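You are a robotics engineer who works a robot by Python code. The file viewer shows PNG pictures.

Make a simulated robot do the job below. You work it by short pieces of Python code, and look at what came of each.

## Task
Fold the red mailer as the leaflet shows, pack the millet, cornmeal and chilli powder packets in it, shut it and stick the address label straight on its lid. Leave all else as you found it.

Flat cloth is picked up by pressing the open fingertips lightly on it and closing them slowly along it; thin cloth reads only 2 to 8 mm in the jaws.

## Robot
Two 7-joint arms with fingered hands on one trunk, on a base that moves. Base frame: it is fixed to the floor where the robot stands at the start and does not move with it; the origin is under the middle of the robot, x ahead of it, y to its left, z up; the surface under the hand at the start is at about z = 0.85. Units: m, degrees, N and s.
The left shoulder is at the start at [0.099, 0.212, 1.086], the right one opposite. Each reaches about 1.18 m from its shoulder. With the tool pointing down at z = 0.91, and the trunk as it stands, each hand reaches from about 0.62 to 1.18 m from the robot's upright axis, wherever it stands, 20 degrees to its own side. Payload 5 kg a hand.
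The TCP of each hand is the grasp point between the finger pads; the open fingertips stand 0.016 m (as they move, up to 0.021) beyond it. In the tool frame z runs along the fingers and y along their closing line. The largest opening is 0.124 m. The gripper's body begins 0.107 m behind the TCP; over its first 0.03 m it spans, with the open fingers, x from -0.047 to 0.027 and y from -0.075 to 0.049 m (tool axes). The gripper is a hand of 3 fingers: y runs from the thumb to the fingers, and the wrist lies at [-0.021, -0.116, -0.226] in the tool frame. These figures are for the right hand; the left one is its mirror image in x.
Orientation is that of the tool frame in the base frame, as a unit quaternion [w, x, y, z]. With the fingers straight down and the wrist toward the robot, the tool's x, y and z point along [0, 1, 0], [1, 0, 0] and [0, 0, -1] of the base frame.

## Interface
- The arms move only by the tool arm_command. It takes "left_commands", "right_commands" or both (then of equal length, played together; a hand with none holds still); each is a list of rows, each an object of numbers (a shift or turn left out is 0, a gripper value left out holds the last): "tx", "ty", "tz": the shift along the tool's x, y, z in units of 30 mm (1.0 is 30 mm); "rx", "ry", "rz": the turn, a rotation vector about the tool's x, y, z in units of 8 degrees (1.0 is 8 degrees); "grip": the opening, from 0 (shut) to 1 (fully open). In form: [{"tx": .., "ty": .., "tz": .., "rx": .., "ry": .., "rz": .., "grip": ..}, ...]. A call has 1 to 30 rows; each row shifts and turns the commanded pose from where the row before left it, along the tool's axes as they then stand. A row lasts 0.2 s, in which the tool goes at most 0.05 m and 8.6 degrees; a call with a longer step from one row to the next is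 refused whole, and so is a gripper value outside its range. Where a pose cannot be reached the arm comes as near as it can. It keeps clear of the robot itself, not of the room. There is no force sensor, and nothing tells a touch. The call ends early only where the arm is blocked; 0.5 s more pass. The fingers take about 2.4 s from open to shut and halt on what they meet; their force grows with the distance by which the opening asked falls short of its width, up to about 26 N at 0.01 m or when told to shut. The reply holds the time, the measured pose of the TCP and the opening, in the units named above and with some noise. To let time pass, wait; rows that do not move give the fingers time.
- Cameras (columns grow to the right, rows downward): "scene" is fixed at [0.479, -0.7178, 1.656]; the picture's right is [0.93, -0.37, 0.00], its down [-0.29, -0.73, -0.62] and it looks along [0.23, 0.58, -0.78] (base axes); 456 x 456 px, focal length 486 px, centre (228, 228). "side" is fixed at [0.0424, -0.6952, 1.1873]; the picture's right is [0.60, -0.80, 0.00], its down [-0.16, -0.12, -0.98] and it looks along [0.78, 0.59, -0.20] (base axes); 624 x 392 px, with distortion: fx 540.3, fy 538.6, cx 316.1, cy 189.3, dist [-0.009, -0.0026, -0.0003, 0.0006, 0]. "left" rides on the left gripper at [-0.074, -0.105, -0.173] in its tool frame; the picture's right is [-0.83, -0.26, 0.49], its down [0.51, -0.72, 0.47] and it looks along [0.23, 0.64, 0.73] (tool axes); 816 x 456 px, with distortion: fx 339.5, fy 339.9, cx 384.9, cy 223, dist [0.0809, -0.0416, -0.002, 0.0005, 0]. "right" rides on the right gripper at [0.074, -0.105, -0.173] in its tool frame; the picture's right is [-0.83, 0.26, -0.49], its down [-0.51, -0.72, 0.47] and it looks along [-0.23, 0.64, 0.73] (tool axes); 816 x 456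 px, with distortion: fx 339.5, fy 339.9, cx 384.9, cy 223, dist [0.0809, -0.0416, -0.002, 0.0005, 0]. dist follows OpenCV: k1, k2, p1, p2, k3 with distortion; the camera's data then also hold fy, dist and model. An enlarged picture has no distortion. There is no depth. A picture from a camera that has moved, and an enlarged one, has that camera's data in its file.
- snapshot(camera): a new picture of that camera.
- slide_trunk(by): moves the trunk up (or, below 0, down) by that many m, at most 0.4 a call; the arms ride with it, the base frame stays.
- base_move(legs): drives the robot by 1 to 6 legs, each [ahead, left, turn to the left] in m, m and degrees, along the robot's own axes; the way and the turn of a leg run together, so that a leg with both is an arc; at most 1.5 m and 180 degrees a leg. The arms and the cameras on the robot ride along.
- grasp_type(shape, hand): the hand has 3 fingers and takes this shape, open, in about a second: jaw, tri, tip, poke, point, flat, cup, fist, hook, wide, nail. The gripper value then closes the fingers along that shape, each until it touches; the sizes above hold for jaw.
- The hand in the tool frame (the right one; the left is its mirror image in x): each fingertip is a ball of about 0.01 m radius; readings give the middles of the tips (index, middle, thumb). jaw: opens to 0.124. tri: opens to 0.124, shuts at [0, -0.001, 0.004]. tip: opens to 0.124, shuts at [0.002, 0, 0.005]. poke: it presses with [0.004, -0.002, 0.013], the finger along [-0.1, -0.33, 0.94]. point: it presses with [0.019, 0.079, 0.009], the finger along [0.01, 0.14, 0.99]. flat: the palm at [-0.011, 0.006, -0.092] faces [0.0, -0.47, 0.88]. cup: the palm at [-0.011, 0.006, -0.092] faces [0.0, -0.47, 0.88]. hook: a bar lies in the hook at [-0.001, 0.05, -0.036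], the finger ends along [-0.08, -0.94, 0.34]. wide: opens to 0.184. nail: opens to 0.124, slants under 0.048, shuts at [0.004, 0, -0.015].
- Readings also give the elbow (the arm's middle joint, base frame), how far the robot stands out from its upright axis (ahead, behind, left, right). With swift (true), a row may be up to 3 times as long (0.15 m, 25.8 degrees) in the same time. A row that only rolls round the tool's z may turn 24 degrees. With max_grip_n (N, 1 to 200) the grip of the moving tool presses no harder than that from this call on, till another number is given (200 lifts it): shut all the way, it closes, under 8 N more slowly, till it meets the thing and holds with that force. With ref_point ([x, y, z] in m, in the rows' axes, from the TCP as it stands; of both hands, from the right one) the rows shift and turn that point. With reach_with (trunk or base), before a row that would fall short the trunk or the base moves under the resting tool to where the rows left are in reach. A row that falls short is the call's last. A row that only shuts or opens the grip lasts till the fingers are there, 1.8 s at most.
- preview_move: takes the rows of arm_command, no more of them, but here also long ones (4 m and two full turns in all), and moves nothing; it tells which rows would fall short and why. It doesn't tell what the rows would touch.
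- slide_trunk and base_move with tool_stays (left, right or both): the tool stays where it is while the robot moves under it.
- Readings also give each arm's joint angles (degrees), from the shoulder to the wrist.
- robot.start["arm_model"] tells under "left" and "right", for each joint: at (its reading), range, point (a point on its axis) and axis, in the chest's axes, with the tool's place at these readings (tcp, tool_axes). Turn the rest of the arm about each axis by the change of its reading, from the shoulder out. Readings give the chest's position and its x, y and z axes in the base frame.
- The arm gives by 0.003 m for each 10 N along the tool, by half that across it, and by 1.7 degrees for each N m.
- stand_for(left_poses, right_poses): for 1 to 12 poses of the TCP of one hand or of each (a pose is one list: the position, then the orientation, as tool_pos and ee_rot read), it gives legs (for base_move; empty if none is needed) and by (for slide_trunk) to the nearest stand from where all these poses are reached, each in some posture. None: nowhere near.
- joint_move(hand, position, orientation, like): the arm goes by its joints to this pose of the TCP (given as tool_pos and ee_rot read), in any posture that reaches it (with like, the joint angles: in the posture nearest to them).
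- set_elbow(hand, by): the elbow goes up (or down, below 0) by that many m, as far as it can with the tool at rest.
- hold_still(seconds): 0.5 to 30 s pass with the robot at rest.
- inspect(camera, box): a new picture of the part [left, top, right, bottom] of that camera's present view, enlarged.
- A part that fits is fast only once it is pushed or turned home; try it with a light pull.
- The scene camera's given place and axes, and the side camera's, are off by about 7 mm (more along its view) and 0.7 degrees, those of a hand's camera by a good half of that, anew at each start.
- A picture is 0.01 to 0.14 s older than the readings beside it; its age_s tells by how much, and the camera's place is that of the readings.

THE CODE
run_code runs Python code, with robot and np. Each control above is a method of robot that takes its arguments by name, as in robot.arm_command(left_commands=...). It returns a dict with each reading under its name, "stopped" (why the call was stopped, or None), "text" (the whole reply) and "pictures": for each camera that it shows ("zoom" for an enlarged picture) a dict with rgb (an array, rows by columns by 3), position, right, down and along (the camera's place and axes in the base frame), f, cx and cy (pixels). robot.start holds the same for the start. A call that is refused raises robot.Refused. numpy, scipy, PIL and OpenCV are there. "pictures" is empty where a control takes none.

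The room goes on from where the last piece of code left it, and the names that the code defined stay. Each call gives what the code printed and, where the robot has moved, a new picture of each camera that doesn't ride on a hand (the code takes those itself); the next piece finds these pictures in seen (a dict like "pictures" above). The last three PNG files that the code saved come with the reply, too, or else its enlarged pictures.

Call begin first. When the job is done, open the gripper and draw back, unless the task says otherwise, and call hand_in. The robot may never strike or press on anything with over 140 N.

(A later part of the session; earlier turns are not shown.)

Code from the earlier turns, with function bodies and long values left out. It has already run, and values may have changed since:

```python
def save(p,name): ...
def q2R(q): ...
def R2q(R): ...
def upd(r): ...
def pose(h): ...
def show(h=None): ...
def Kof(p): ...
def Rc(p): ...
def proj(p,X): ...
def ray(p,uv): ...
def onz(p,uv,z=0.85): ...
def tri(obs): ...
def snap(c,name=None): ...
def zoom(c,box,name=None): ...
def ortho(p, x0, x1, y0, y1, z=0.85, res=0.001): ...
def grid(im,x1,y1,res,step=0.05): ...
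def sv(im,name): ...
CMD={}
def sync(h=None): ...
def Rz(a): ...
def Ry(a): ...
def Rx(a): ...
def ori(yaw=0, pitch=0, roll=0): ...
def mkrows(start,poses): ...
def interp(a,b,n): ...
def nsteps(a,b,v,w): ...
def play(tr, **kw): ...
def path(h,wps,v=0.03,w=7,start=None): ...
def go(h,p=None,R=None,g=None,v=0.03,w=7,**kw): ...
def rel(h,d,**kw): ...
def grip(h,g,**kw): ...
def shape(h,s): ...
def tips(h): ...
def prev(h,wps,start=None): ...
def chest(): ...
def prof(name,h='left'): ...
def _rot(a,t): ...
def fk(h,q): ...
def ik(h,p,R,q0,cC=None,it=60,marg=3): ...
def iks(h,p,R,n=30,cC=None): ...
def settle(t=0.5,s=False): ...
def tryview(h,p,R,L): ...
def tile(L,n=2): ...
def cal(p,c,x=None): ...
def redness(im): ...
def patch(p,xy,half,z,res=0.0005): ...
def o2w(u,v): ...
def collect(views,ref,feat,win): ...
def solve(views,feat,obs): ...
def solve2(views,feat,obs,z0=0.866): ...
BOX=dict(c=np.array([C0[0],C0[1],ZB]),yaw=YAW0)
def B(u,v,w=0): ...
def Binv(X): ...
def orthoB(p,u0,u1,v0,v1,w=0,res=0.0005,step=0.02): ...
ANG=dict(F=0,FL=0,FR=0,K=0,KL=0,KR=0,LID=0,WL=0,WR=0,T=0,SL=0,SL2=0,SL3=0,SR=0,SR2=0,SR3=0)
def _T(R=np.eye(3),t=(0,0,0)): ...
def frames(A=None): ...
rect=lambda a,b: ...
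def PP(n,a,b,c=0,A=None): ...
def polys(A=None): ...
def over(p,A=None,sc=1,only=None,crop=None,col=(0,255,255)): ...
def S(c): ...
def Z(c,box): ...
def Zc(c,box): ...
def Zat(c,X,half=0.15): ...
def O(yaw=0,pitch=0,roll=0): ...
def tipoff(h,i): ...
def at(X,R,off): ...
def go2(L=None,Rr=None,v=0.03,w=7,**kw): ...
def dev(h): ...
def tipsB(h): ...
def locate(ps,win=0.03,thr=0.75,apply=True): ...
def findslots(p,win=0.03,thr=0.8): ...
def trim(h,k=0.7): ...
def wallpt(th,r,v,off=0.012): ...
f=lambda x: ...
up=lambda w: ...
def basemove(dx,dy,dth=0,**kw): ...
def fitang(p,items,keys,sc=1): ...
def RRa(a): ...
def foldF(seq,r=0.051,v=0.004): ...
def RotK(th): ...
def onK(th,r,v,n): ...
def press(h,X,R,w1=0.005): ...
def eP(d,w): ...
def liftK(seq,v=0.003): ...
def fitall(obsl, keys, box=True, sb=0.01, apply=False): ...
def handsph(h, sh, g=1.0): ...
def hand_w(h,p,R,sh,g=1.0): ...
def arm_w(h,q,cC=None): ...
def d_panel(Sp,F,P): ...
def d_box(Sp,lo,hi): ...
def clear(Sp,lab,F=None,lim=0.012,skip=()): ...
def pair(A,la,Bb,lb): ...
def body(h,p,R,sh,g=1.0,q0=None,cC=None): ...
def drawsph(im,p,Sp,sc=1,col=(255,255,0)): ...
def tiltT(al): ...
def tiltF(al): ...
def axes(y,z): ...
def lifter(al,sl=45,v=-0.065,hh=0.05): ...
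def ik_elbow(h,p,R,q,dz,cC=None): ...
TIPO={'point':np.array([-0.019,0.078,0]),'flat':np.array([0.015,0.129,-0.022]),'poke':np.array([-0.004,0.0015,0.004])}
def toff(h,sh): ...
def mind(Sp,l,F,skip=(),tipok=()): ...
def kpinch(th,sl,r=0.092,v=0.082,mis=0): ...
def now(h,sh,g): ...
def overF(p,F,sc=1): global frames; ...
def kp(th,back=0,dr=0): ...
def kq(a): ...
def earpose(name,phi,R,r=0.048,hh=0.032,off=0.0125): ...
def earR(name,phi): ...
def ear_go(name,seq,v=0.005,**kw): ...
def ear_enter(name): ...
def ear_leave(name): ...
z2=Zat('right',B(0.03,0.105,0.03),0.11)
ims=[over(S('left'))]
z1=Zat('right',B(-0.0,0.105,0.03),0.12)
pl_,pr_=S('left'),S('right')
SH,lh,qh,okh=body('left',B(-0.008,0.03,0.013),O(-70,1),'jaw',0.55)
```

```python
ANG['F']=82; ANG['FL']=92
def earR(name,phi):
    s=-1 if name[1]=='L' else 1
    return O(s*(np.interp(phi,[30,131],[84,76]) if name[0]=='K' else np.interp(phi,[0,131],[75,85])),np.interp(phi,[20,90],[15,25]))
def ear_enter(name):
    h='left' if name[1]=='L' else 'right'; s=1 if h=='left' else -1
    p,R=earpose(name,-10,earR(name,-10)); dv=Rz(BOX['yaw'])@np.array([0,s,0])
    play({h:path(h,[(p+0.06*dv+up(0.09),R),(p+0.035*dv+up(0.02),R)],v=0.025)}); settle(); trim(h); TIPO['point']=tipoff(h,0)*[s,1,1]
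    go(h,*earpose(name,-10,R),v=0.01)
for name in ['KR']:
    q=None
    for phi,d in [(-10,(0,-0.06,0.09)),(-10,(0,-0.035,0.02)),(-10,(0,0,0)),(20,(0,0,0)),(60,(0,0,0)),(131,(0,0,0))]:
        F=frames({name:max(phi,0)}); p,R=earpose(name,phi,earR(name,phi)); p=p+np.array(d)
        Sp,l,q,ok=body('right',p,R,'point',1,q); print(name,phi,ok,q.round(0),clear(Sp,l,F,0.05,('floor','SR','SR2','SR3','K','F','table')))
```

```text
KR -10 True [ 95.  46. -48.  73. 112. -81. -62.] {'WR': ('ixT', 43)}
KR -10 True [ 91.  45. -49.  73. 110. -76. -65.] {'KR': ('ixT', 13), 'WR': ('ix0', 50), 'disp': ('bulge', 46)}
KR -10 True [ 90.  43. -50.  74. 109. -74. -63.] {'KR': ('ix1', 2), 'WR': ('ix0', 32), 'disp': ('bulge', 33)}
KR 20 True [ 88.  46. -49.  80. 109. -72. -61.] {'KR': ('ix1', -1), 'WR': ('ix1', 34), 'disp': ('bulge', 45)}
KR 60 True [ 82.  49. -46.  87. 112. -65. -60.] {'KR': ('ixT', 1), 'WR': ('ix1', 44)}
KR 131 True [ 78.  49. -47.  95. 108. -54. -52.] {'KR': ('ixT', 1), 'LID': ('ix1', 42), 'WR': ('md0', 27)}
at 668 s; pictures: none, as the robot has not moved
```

```python
press('left',B(-0.008,0.022,0),O(-70,1),0.007)
ear_enter('KR'); ims=[over(S('left'))]
ear_go('KR',[0,15,30,45,60,75,90,105,118,131]); ims.append(over(S('left'),dict(KR=131)))
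ear_leave('KR'); ANG['KR']=90; ims.append(over(S('left')))
rel('right',[-0.04,-0.02,0.06])
ear_enter('FR'); ear_go('FR',[0,15,30,45,60,75,90,105,118,133]); ims.append(over(S('left'),dict(FR=133)))
ear_leave('FR'); ANG['FR']=90
sv(tile(ims),'a.png'); z1=Zat('left',B(-0.0,-0.105,0.03),0.12); sv(over(z1,sc=1.5),'b.png')
```

```text
dev left [ 1.4 -0.4  8. ] mm 0.4 deg
hold left [[0.0013, -0.0226, 0.0108], [0.0226, -0.015, 0.0105], [-0.0225, 0.0635, 0.0105]] [ 1.3 -0.5  8.2]
KR 131 [ 0.0295 -0.0811  0.0366] [-0.   0.1 -1.8]
KR 70 [ 0.0324 -0.1304  0.0361] [-0.5  0.5 -0.7]
  dev right [-0.5  0.1 -2.5] mm 0.4 deg
  dev right [-2.7  0.2  0.1] mm 0.3 deg
FR 133 [-0.0304 -0.0812  0.0368] [ 0.1 -0.9 -0.5]
FR 70 [-0.0344 -0.1312  0.0365] [-0.4  1.7 -0.8]
at 705 s; pictures: scene, side, a.png, b.png
```

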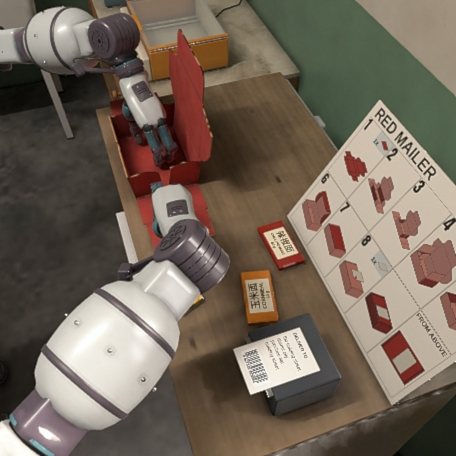

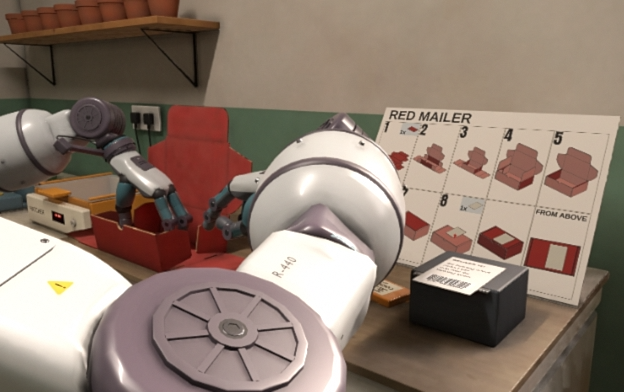

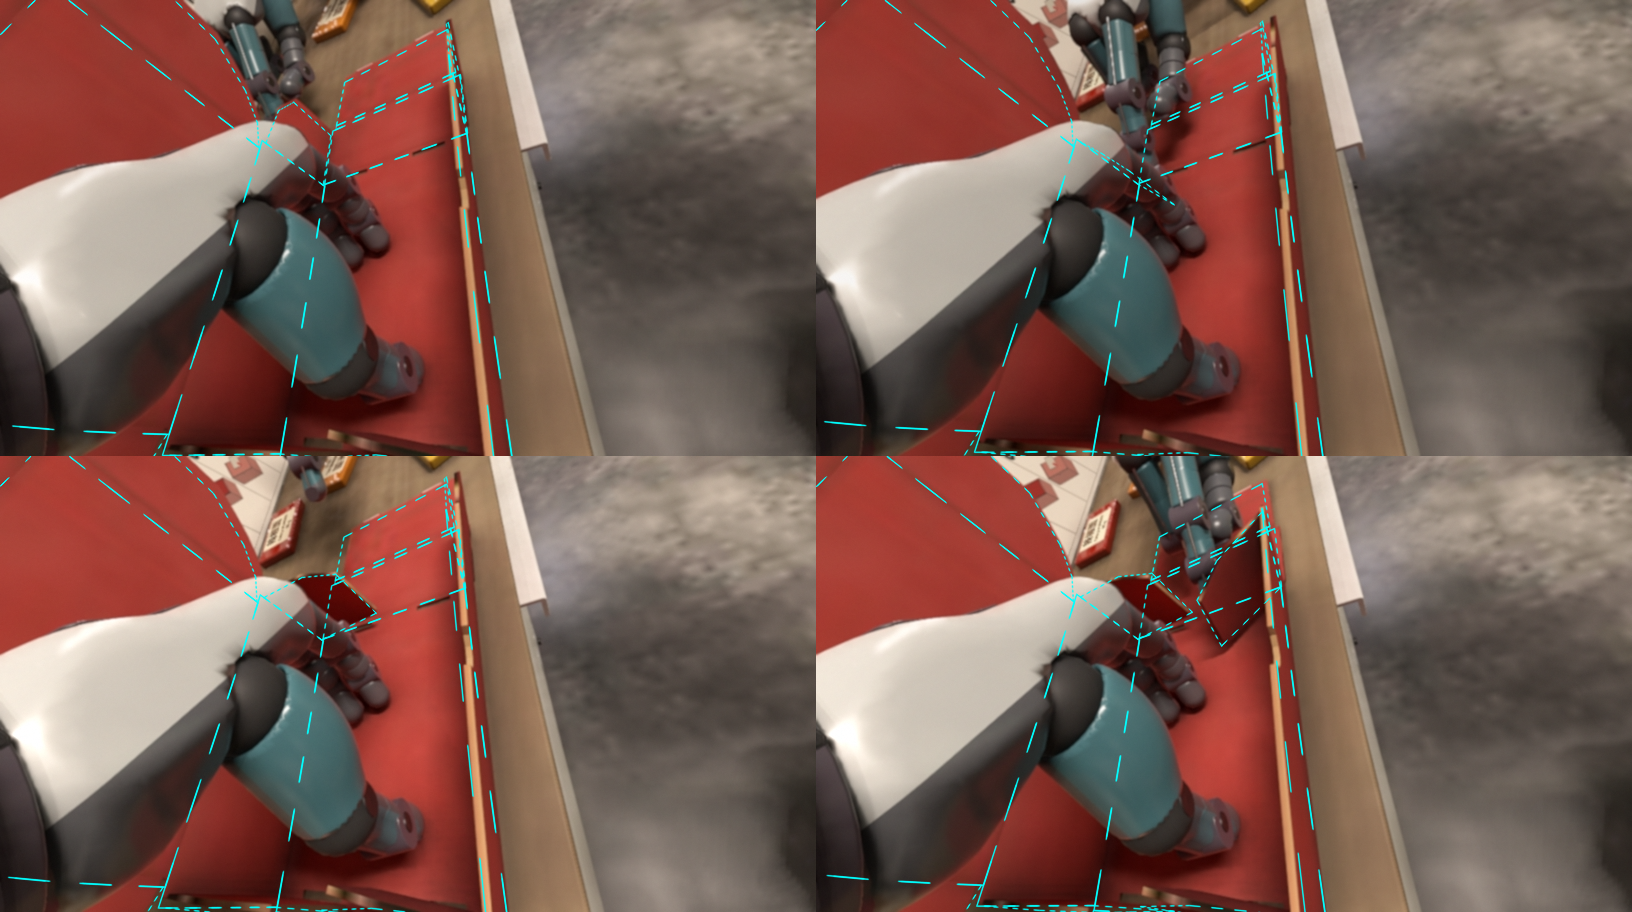

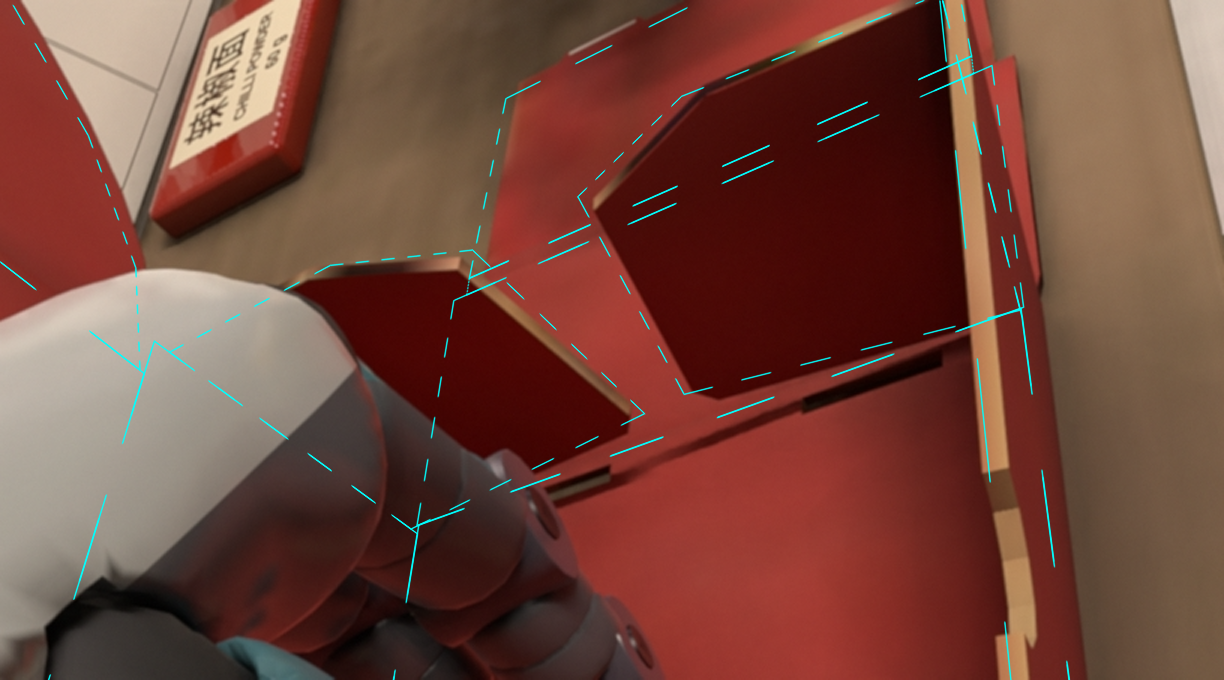

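```python
ANG.update(FR=91,KR=92,F=83)
rel('right',[-0.02,-0.02,0.09])
rel('left',[0,0,0.02],v=0.006); rel('left',[-0.01,0,0.10]); go('left',B(-0.03,0.25,0.13),O(-85,20))
shape('left','nail'); grip('left',0.38); shape('right','jaw'); grip('right',0.22)
RHo=O(70,1)
go('right',B(-0.008,-0.04,0.12),RHo); settle(); trim('left'); trim('right')
pl_,pr_=S('left'),S('right'); locate([pl_,pr_],0.008)
SH,lh,qh,okh=body('right',B(-0.005,-0.036,0.013),RHo,'jaw',0.22); print(clear(SH,lh,None,0.03))
sv(orthoB(pl_,-0.12,0.12,0.05,0.32,-0.002,0.0003,0.02),'a.png'); sv(tile([over(pl_),over(pr_)]),'b.png')
```

```text
dev right [-2.1  2.1 -0.1] mm 0.0 deg
  dev left [ 2.5 -1.3  2.1] mm 0.2 deg
  dev left [2.3 0.8 1.2] mm 0.2 deg
  dev right [ 0.8 -3.9 -0.6] mm 0.3 deg
[]
too few
{'floor': ('ixT', -1), 'FR': ('th0', 12), 'table': ('ixT', 2)}
at 721 s; pictures: scene, side, a.png, b.png
```

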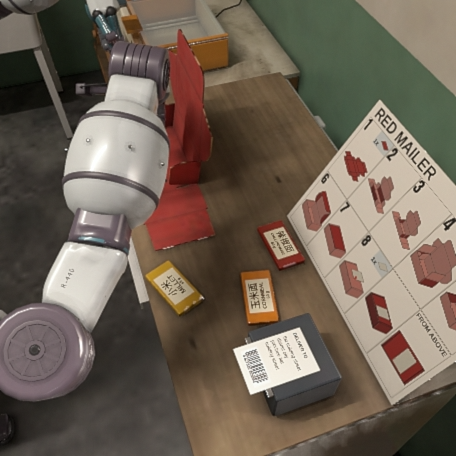

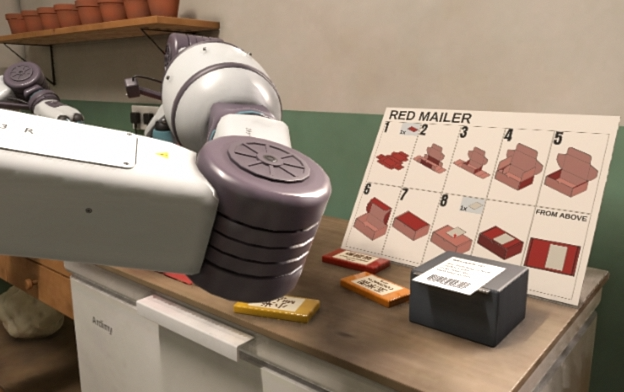

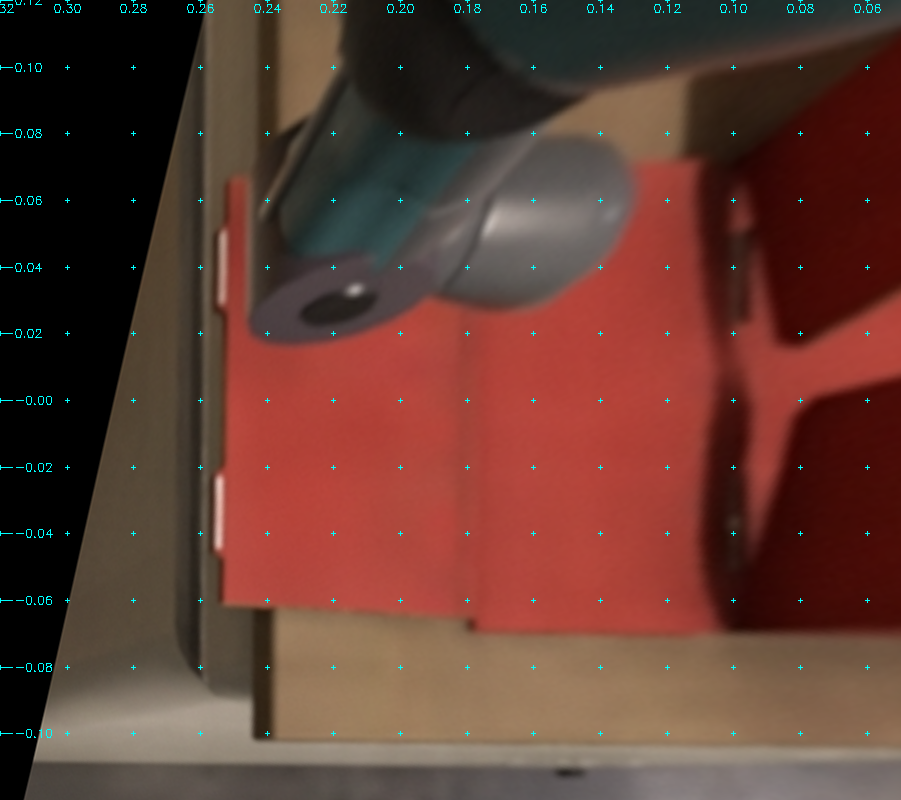

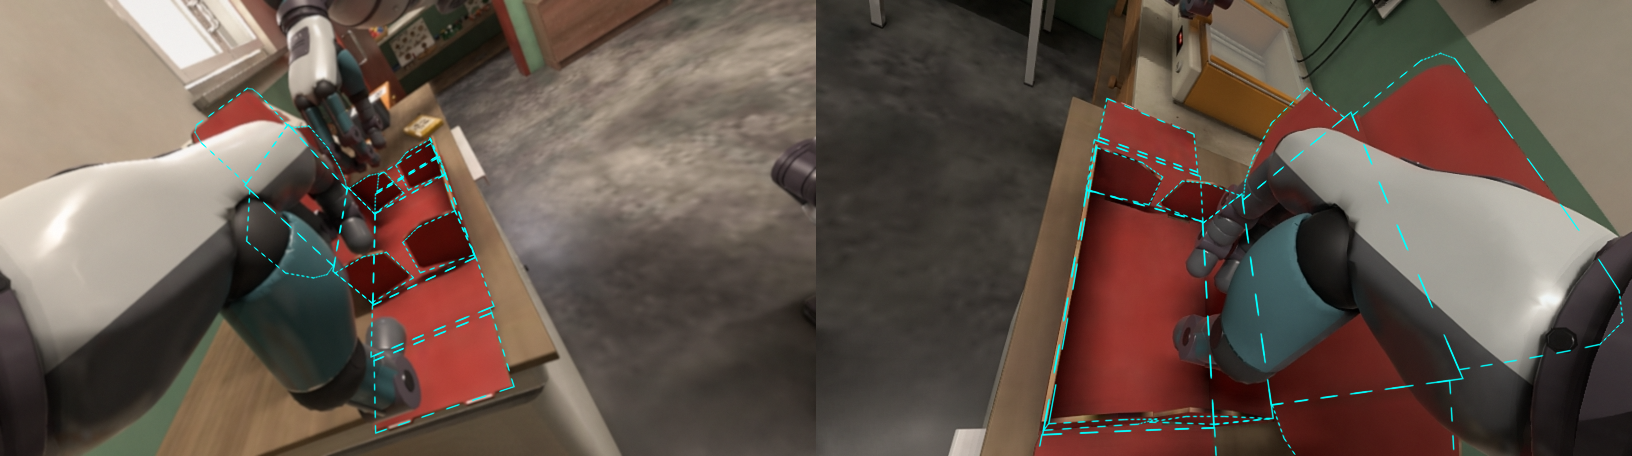

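```python
ANG['LID']=1
def sA(A): return min(A,15+0.2*A)
def SA(side,A,Bn,Cn=None): return {side:A,side+'2':Bn,side+'3':Bn if Cn is None else Cn}
oT=tipoff('left',2)
def thumbL(A,r=0.058):
    Bn=0.5*sA(A); R=O(-88,28-0.9*(A+2*Bn)); return at(PP('SL3',r,0.012,-0.0125,SA('SL',A,Bn)),R,oT),R
q=None
for A in [2,10,20,30,40]:
    F=frames(SA('SL',A,0.5*sA(A))); Sp,l,q,ok=body('left',*thumbL(A),'nail',0.4,q); m=np.array([x not in('thT','th2') for x in l])
    print(A,ok,q.round(0),clear(Sp[m],[x for x,t in zip(l,m) if t],F,0.025),pair(Sp,l,SH,lh))
print(Binv(PP('SL3',0.058,0.012,0)))
press('right',B(-0.005,-0.036,0),RHo,0.008)
R=O(-88,28)
play({'left':path('left',[(at(B(-0.012,0.275,0.04),R,oT),R)],v=0.02)}); settle(); trim('left')
play({'left':path('left',[(at(B(-0.012,0.272,-0.015),R,oT),R)],v=0.008)})
go('left',at(B(-0.012,0.2495,-0.015),R,oT),v=0.004); settle(); print(tipsB('left'),dev('left'))
sv(over(S('left')),'a.png')
```

```text
2 True [ 72.  44. -31.  85. 112. -82. -69.] {'SL': ('ixT', 10), 'SL2': ('ixT', 10), 'SL3': ('th1', 6), 'table': ('ixT', 16)} ('ix0', 'ix0', 140)
10 True [ 79.  45. -37.  89. 102. -84. -60.] {'SL': ('ixT', 12), 'SL2': ('ixT', 12), 'SL3': ('th1', 7)} ('ix0', 'ix0', 123)
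20 True [ 88.  44. -46.  93.  91. -91. -50.] {'FL': ('ix0', 15), 'KL': ('ix0', 25), 'SL': ('ixT', 13), 'SL2': ('ixT', 13), 'SL3': ('th1', 7)} ('ix0', 'ix0', 102)
30 True [ 94.  42. -51.  94.  84. -97. -45.] {'FL': ('ix0', 6), 'KL': ('ix1', 18), 'SL': ('ixT', 15), 'SL2': ('ixT', 15), 'SL3': ('th1', 7)} ('ix0', 'ix0', 87)
40 True [  99.   38.  -56.   95.   79. -104.  -40.] {'FL': ('ix1', -1), 'KL': ('ix1', 14), 'SL': ('ixT', 16), 'SL2': ('ixT', 16), 'SL3': ('th1', 8)} ('ix0', 'ix0', 72)
[-0.012  0.243  0.   ]
  dev right [-1.1  1.5  7. ] mm 0.4 deg
hold right [[-0.0056, -0.0103, 0.0102], [0.0166, -0.0172, 0.01], [-0.0137, -0.0572, 0.0105]] [-1.1  1.7  7.3]
[[-0.0088  0.1886  0.0162]
 [ 0.0049  0.2417  0.036 ]
 [-0.0113  0.248  -0.0132]] [ 0.9 -0.8 -0. ]
at 731 s; pictures: scene, side, a.png
```

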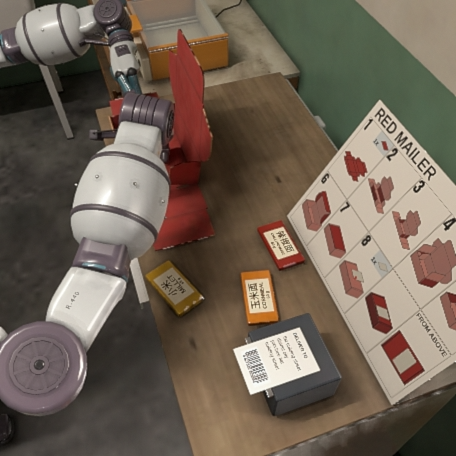

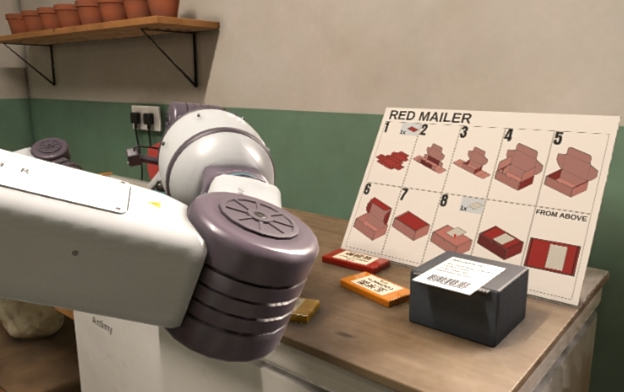

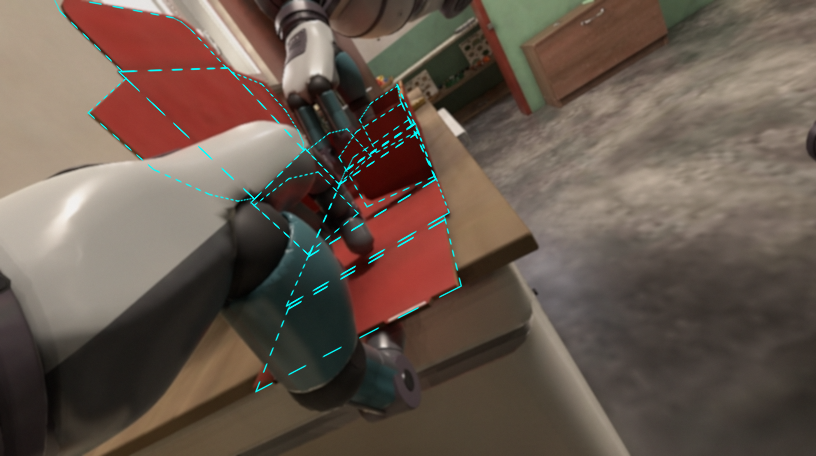

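```python
def thumbL(A,r=0.058):
    Bn=0.5*sA(A); R=O(-88,28-0.85*(A+2*Bn)); return at(PP('SL3',r,np.interp(A,[0,25],[0.012,0.0]),-0.0125,SA('SL',A,Bn)),R,oT),R
go('left',at(B(-0.012,0.2495,0.006),R,oT),O(-88,25),v=0.004)
play({'left':path('left',[thumbL(5,0.062),thumbL(8,0.059),thumbL(12),thumbL(16),thumbL(20)],v=0.005,w=3)}); settle()
ims=[over(S('left'),SA('SL',20,9.5)),over(S('right'),SA('SL',20,9.5))]
play({'left':path('left',[thumbL(a) for a in (24,28,32,36)],v=0.005,w=3)}); settle(); print(dev('left'),dev('right'))
ims+=[over(S('left'),SA('SL',36,11)),over(S('right'),SA('SL',36,11))]
sv(tile(ims),'a.png')
```

```text
dev left [  0.1  -3.5 -12. ] mm 1.3 deg
[ 1.6 -0.6  1. ] [0.6 2.3 7. ]
at 739 s; pictures: scene, side, a.png
```

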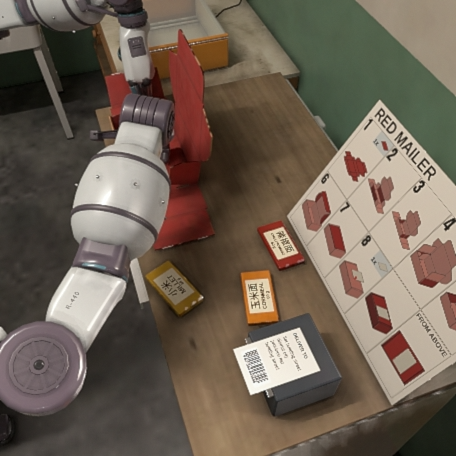

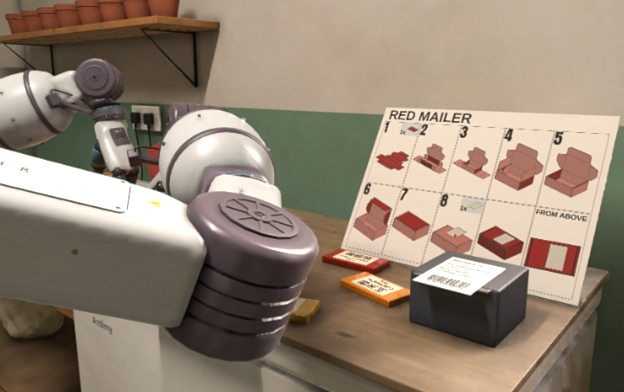

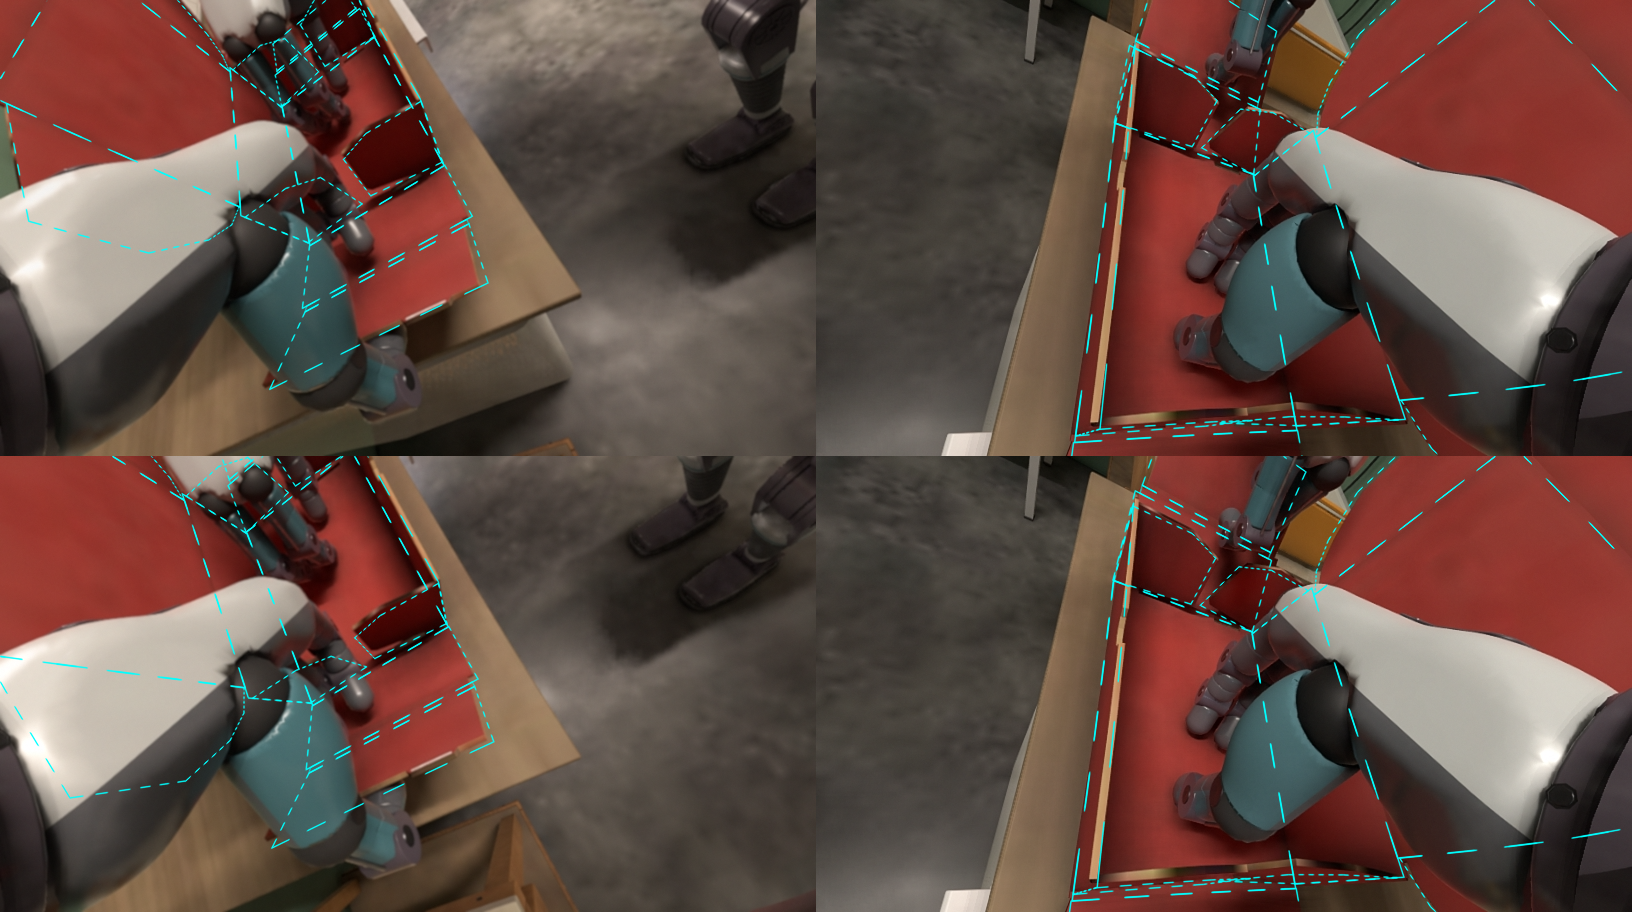

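```python
def thumbL2(A,Bn,r=0.06):
    R=O(-88,28-0.85*(A+2*Bn)); return at(PP('SL3',r,0,-0.0125,SA('SL',A,Bn)),R,oT),R
play({'left':path('left',[thumbL2(28,8),thumbL2(20,5),thumbL2(13,3),thumbL2(12,3,0.09)],v=0.007,w=4)})
play({'left':path('left',[(CMD['left'][0]+[0,0.035,0.03],None),(B(-0.04,0.29,0.16),O(-70,15))],v=0.015)}); settle()
ANG.update(SA('SL',17,5))
pl_,pr_=S('left'),S('right'); sv(over(pl_,sc=1.5),'a.png'); sv(over(pr_,sc=1.5),'b.png')
```

```text
at 745 s; pictures: scene, side, a.png, b.png
```

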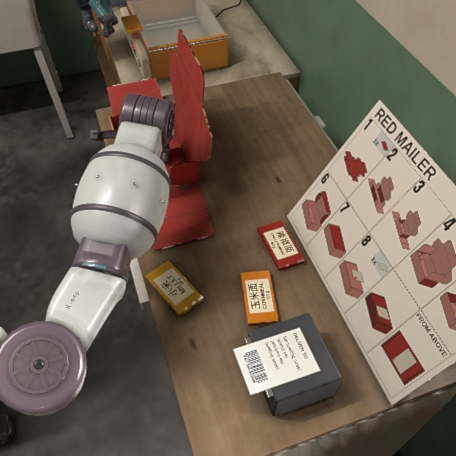

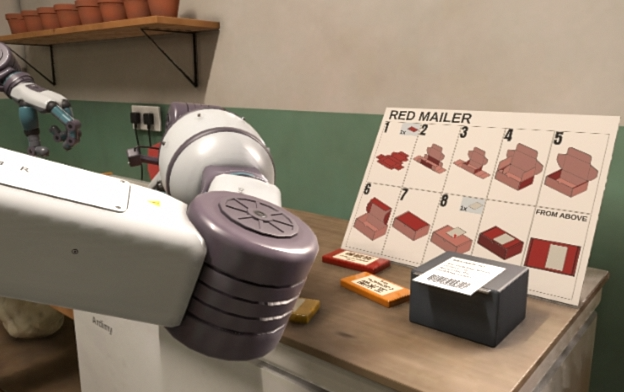

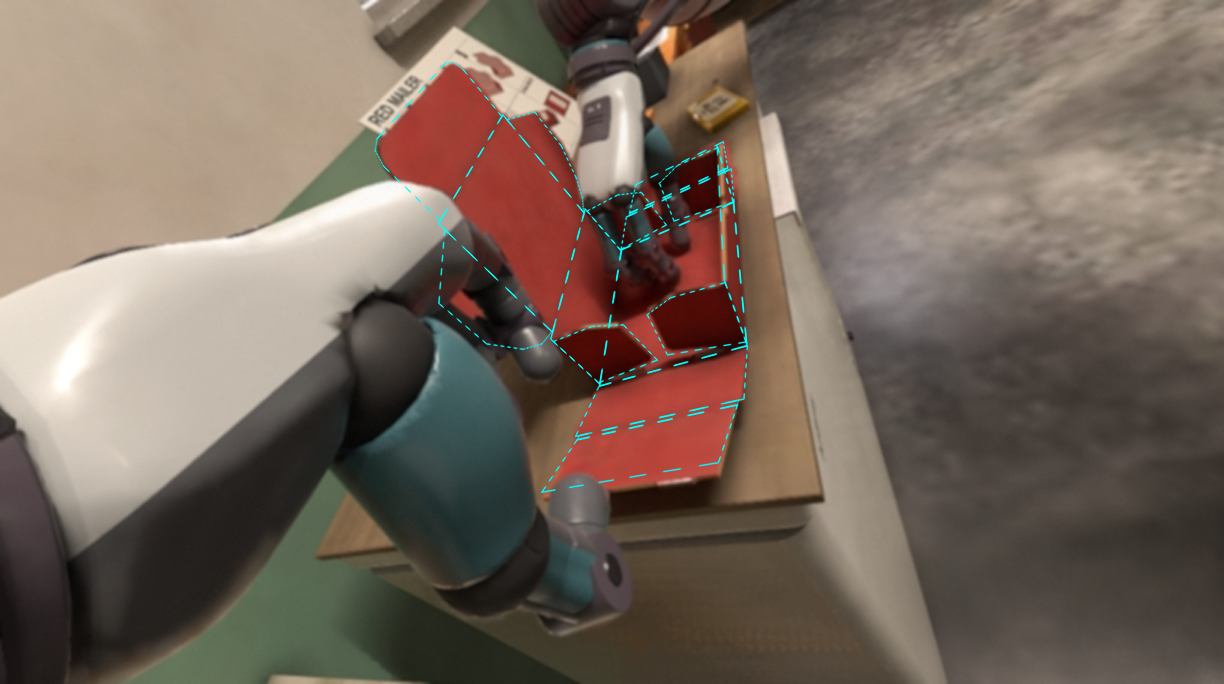

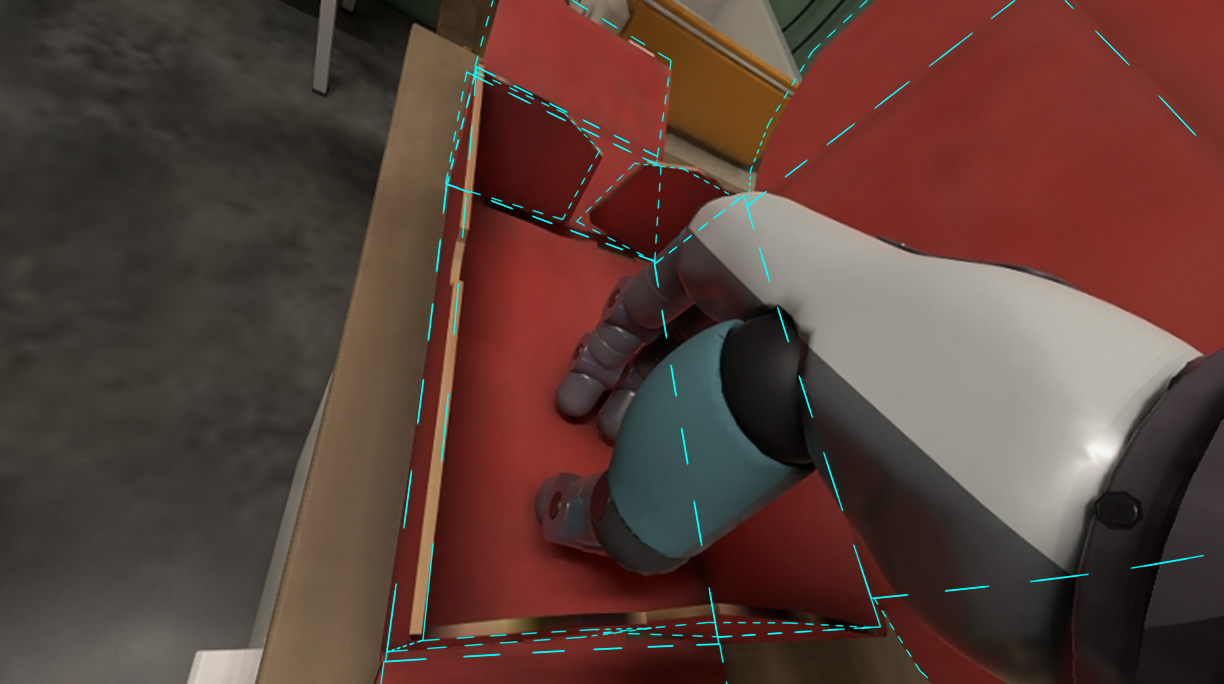

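```python
ANG.update(SA('SL',15,3))
shape('left','point'); settle(); TIPO['point']=tipoff('left',0); print(TIPO['point'])
def pointS(side,A,Bn,r=0.048,pit=33,yaw=80,dz=0):
    h='left' if side=='SL' else 'right'; s=-1 if h=='left' else 1; R=O(s*yaw,pit)
    return at(PP(side+'3',r,0,-0.0125,SA(side,A,Bn))+up(dz),R,toff(h,'point')),R
SEQ=[(15,3,33),(22,7,33),(30,10,33),(40,11.5,33),(50,12.5,33),(60,13.5,33),(70,14.5,33),(80,15.5,32),(90,17,30),(90,24,27),(90,32,24),(90,40,20)]
q=None
for A,Bn,pit in SEQ:
    F=frames(SA('SL',A,Bn)); Sp,l,q,ok=body('left',*pointS('SL',A,Bn,pit=pit),'point',1,q); m=np.array([x not in('ixT',) for x in l])
    print(A,Bn,ok,q.round(0),clear(Sp[m],[x for x,t in zip(l,m) if t],F,0.025),pair(Sp,l,SH,lh),clear(SH,lh,F,0.02,('floor','table','FR')))
p,R=pointS('SL',15,3,dz=-0.012); Sp,l,q,ok=body('left',p+[0,0.05,0],R,'point'); print(Binv(p+R@TIPO['point']),ok,clear(Sp,l,None,0.05))
```

```text
[-0.0194  0.0775 -0.0002]
15 3 True [ 68.  47. -25.  75. 120. -81. -77.] {'SL3': ('ix1', -11), 'hatch': ('J6', -2)} ('ixT', 'md0', 206) {}
22 7 True [ 69.  47. -25.  77. 120. -81. -75.] {'SL3': ('ix1', -6), 'hatch': ('J6', 17)} ('ixT', 'md0', 198) {}
30 10 True [ 70.  48. -25.  79. 120. -80. -72.] {'SL3': ('ix1', -1)} ('ixT', 'md0', 187) {}
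40 11.5 True [ 71.  48. -25.  82. 120. -79. -70.] {'SL3': ('ix2', 3)} ('ixT', 'md0', 174) {}
50 12.5 True [ 72.  47. -25.  84. 119. -78. -67.] {'SL3': ('ix2', 5)} ('ixT', 'ix0', 158) {}
60 13.5 True [ 72.  47. -26.  86. 119. -76. -64.] {'SL3': ('ix2', 7)} ('ixT', 'ix0', 138) {}
70 14.5 True [ 73.  46. -27.  88. 117. -75. -62.] {'SL3': ('ix2', 8)} ('ixT', 'ix0', 115) {}
80 15.5 True [ 74.  45. -28.  90. 116. -73. -60.] {'SL3': ('ix2', 9)} ('ixT', 'ix0', 92) {}
90 17 True [ 75.  44. -30.  91. 113. -72. -57.] {'SL3': ('ix2', 10)} ('ixT', 'ix0', 68) {}
90 24 True [ 77.  44. -32.  92. 110. -72. -54.] {'SL3': ('ix2', 10)} ('ixT', 'ix0', 56) {}
90 32 True [ 78.  44. -34.  93. 107. -72. -52.] {'SL3': ('ix2', 10)} ('ixT', 'ix0', 44) {}
90 40 True [ 80.  44. -37.  94. 104. -73. -50.] {'SL3': ('ix2', 10)} ('ixT', 'ix0', 36) {'SL3': ('ix0', 19)}
[0.     0.2315 0.014 ] True {'SL3': ('ixT', 34), 'table': ('ixT', 36), 'bench': ('md1', 41), 'hatch': ('J6', -12)}
at 748 s; pictures: scene, side
```

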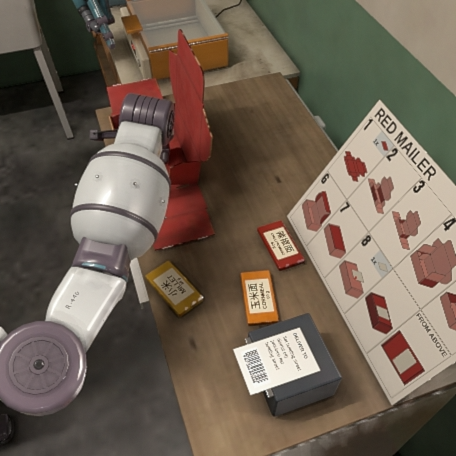

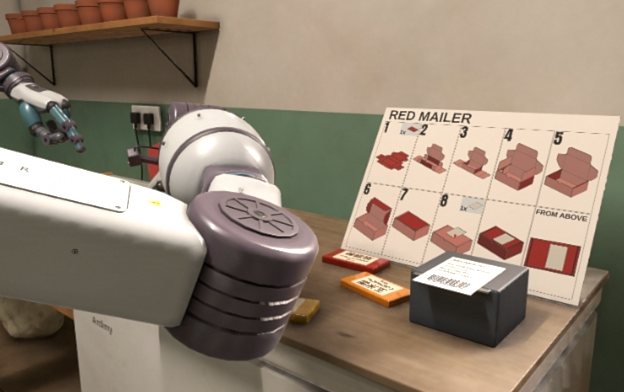

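```python
def yawS(A): return np.interp(A,[20,60],[56,80])
q=None
p0,R0_=pointS('SL',15,3,r=0.054,dz=-0.010,yaw=56,pit=30)
ent=[(p0+[-0.01,0.05,0.08],R0_),(p0+[-0.01,0.04,0.003],R0_),(p0,R0_)]
for p,R in ent:
    Sp,l,q,ok=body('left',p,R,'point',1,q); print(Binv(p+R@TIPO['point']),ok,q.round(0),clear(Sp,l,None,0.045))
for A,Bn,pit in SEQ[1:6]:
    F=frames(SA('SL',A,Bn)); Sp,l,q,ok=body('left',*pointS('SL',A,Bn,pit=min(pit,30),yaw=yawS(A)),'point',1,q); print(A,ok,clear(Sp,l,F,0.04,('SL3',)))
```

```text
[-0.012   0.2867  0.0982] True [ 53.  63. -14.  98. 118. -56. -56.] {}
[-0.0116  0.2767  0.0212] True [ 49.  60. -15.  95. 117. -54. -62.] {'SL3': ('ixT', 26), 'table': ('ixT', 36), 'hatch': ('md0', 39)}
[0.     0.2371 0.0182] True [ 51.  58. -19.  97. 113. -51. -59.] {'SL2': ('ixT', 44), 'SL3': ('ix1', -6), 'table': ('ixT', 12)}
22 True {'SL2': ('ixT', 39)}
30 True {'SL2': ('ixT', 39)}
40 True {'SL2': ('ixT', 39)}
50 True {'SL2': ('ixT', 39)}
60 True {'SL2': ('ixT', 39)}
at 748 s; pictures: none, as the robot has not moved
```

```python
play({'left':path('left',ent[:2],v=0.02)}); settle(); trim('left'); go('left',*ent[2],v=0.006)
def pS(side,A,Bn,pit): return pointS(side,A,Bn,r=np.interp(A,[15,35],[0.054,0.048]),pit=min(pit,30),yaw=yawS(A))
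play({'left':path('left',[pS('SL',*s) for s in SEQ[0:6]],v=0.006,w=3)}); settle(); print(dev('left'),dev('right'))
ims=[over(S('left'),SA('SL',60,13.5)),over(S('right'),SA('SL',60,13.5))]
play({'left':path('left',[pS('SL',*s) for s in SEQ[6:9]],v=0.005,w=3)}); settle(); print(dev('left'),dev('right'))
ims+=[over(S('left'),SA('SL',90,17)),over(S('right'),SA('SL',90,17))]
sv(tile(ims),'a.png')
```

```text
[ 1.3  1.6 -0.3] [-0.1  2.2  7.3]
[-1.5  0.8  1.5] [-0.1  2.2  7.5]
at 762 s; pictures: scene, side, a.png
```

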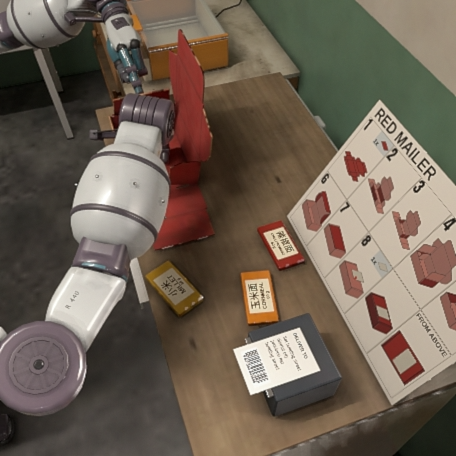

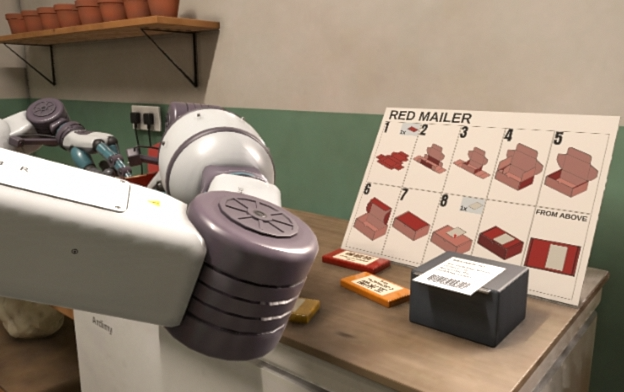

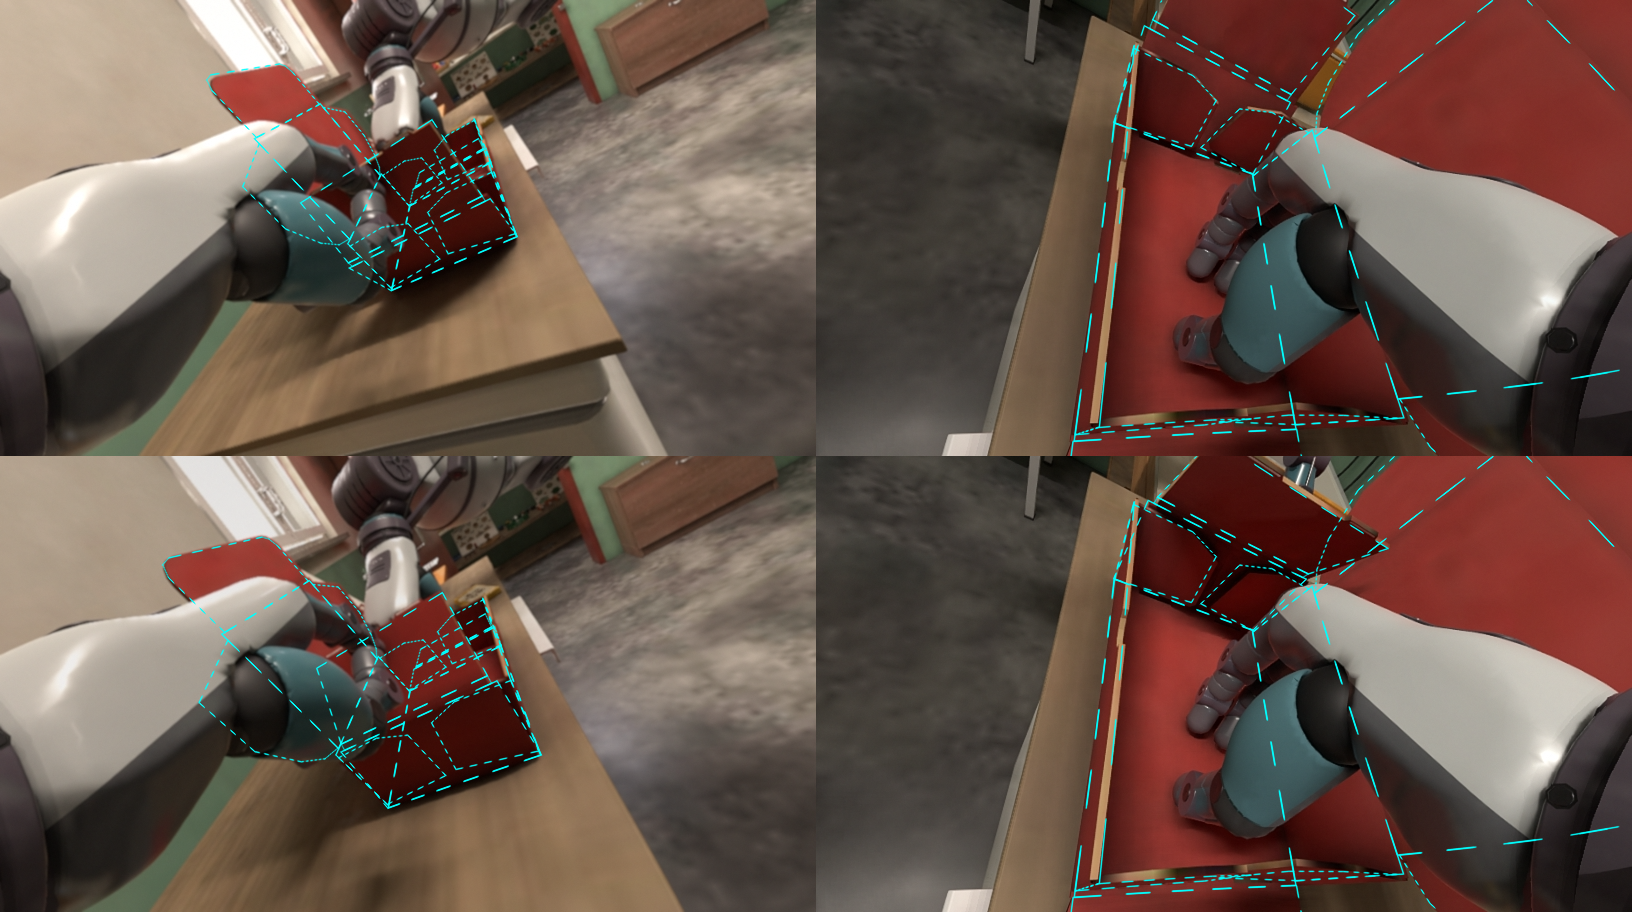

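```python
play({'left':path('left',[pS('SL',*s) for s in SEQ[9:]]+[pS('SL',90,45,17)],v=0.004,w=3)}); settle(); print(dev('left'),dev('right'))
pl_,pr_=S('left'),S('right'); ims=[over(pl_,SA('SL',90,45)),over(pr_,SA('SL',90,45))]
play({'left':path('left',[pS('SL',88,35,22),pS('SL',80,28,27),pS('SL',68,22,30),pS('SL',55,17,30),pS('SL',45,12,30)],v=0.008,w=4)})
go('left',B(-0.05,0.29,0.15),O(-70,25)); settle()
ANG.update(SA('SL',58,22))
pl_,pr_=S('left'),S('right'); sv(tile(ims),'a.png'); sv(over(pl_,sc=1.5),'b.png'); sv(over(pr_,sc=1.5),'c.png')
```

```text
[-0.1  0.1  0.8] [-0.1  2.   7.4]
at 772 s; pictures: scene, side, a.png, b.png, c.png
```

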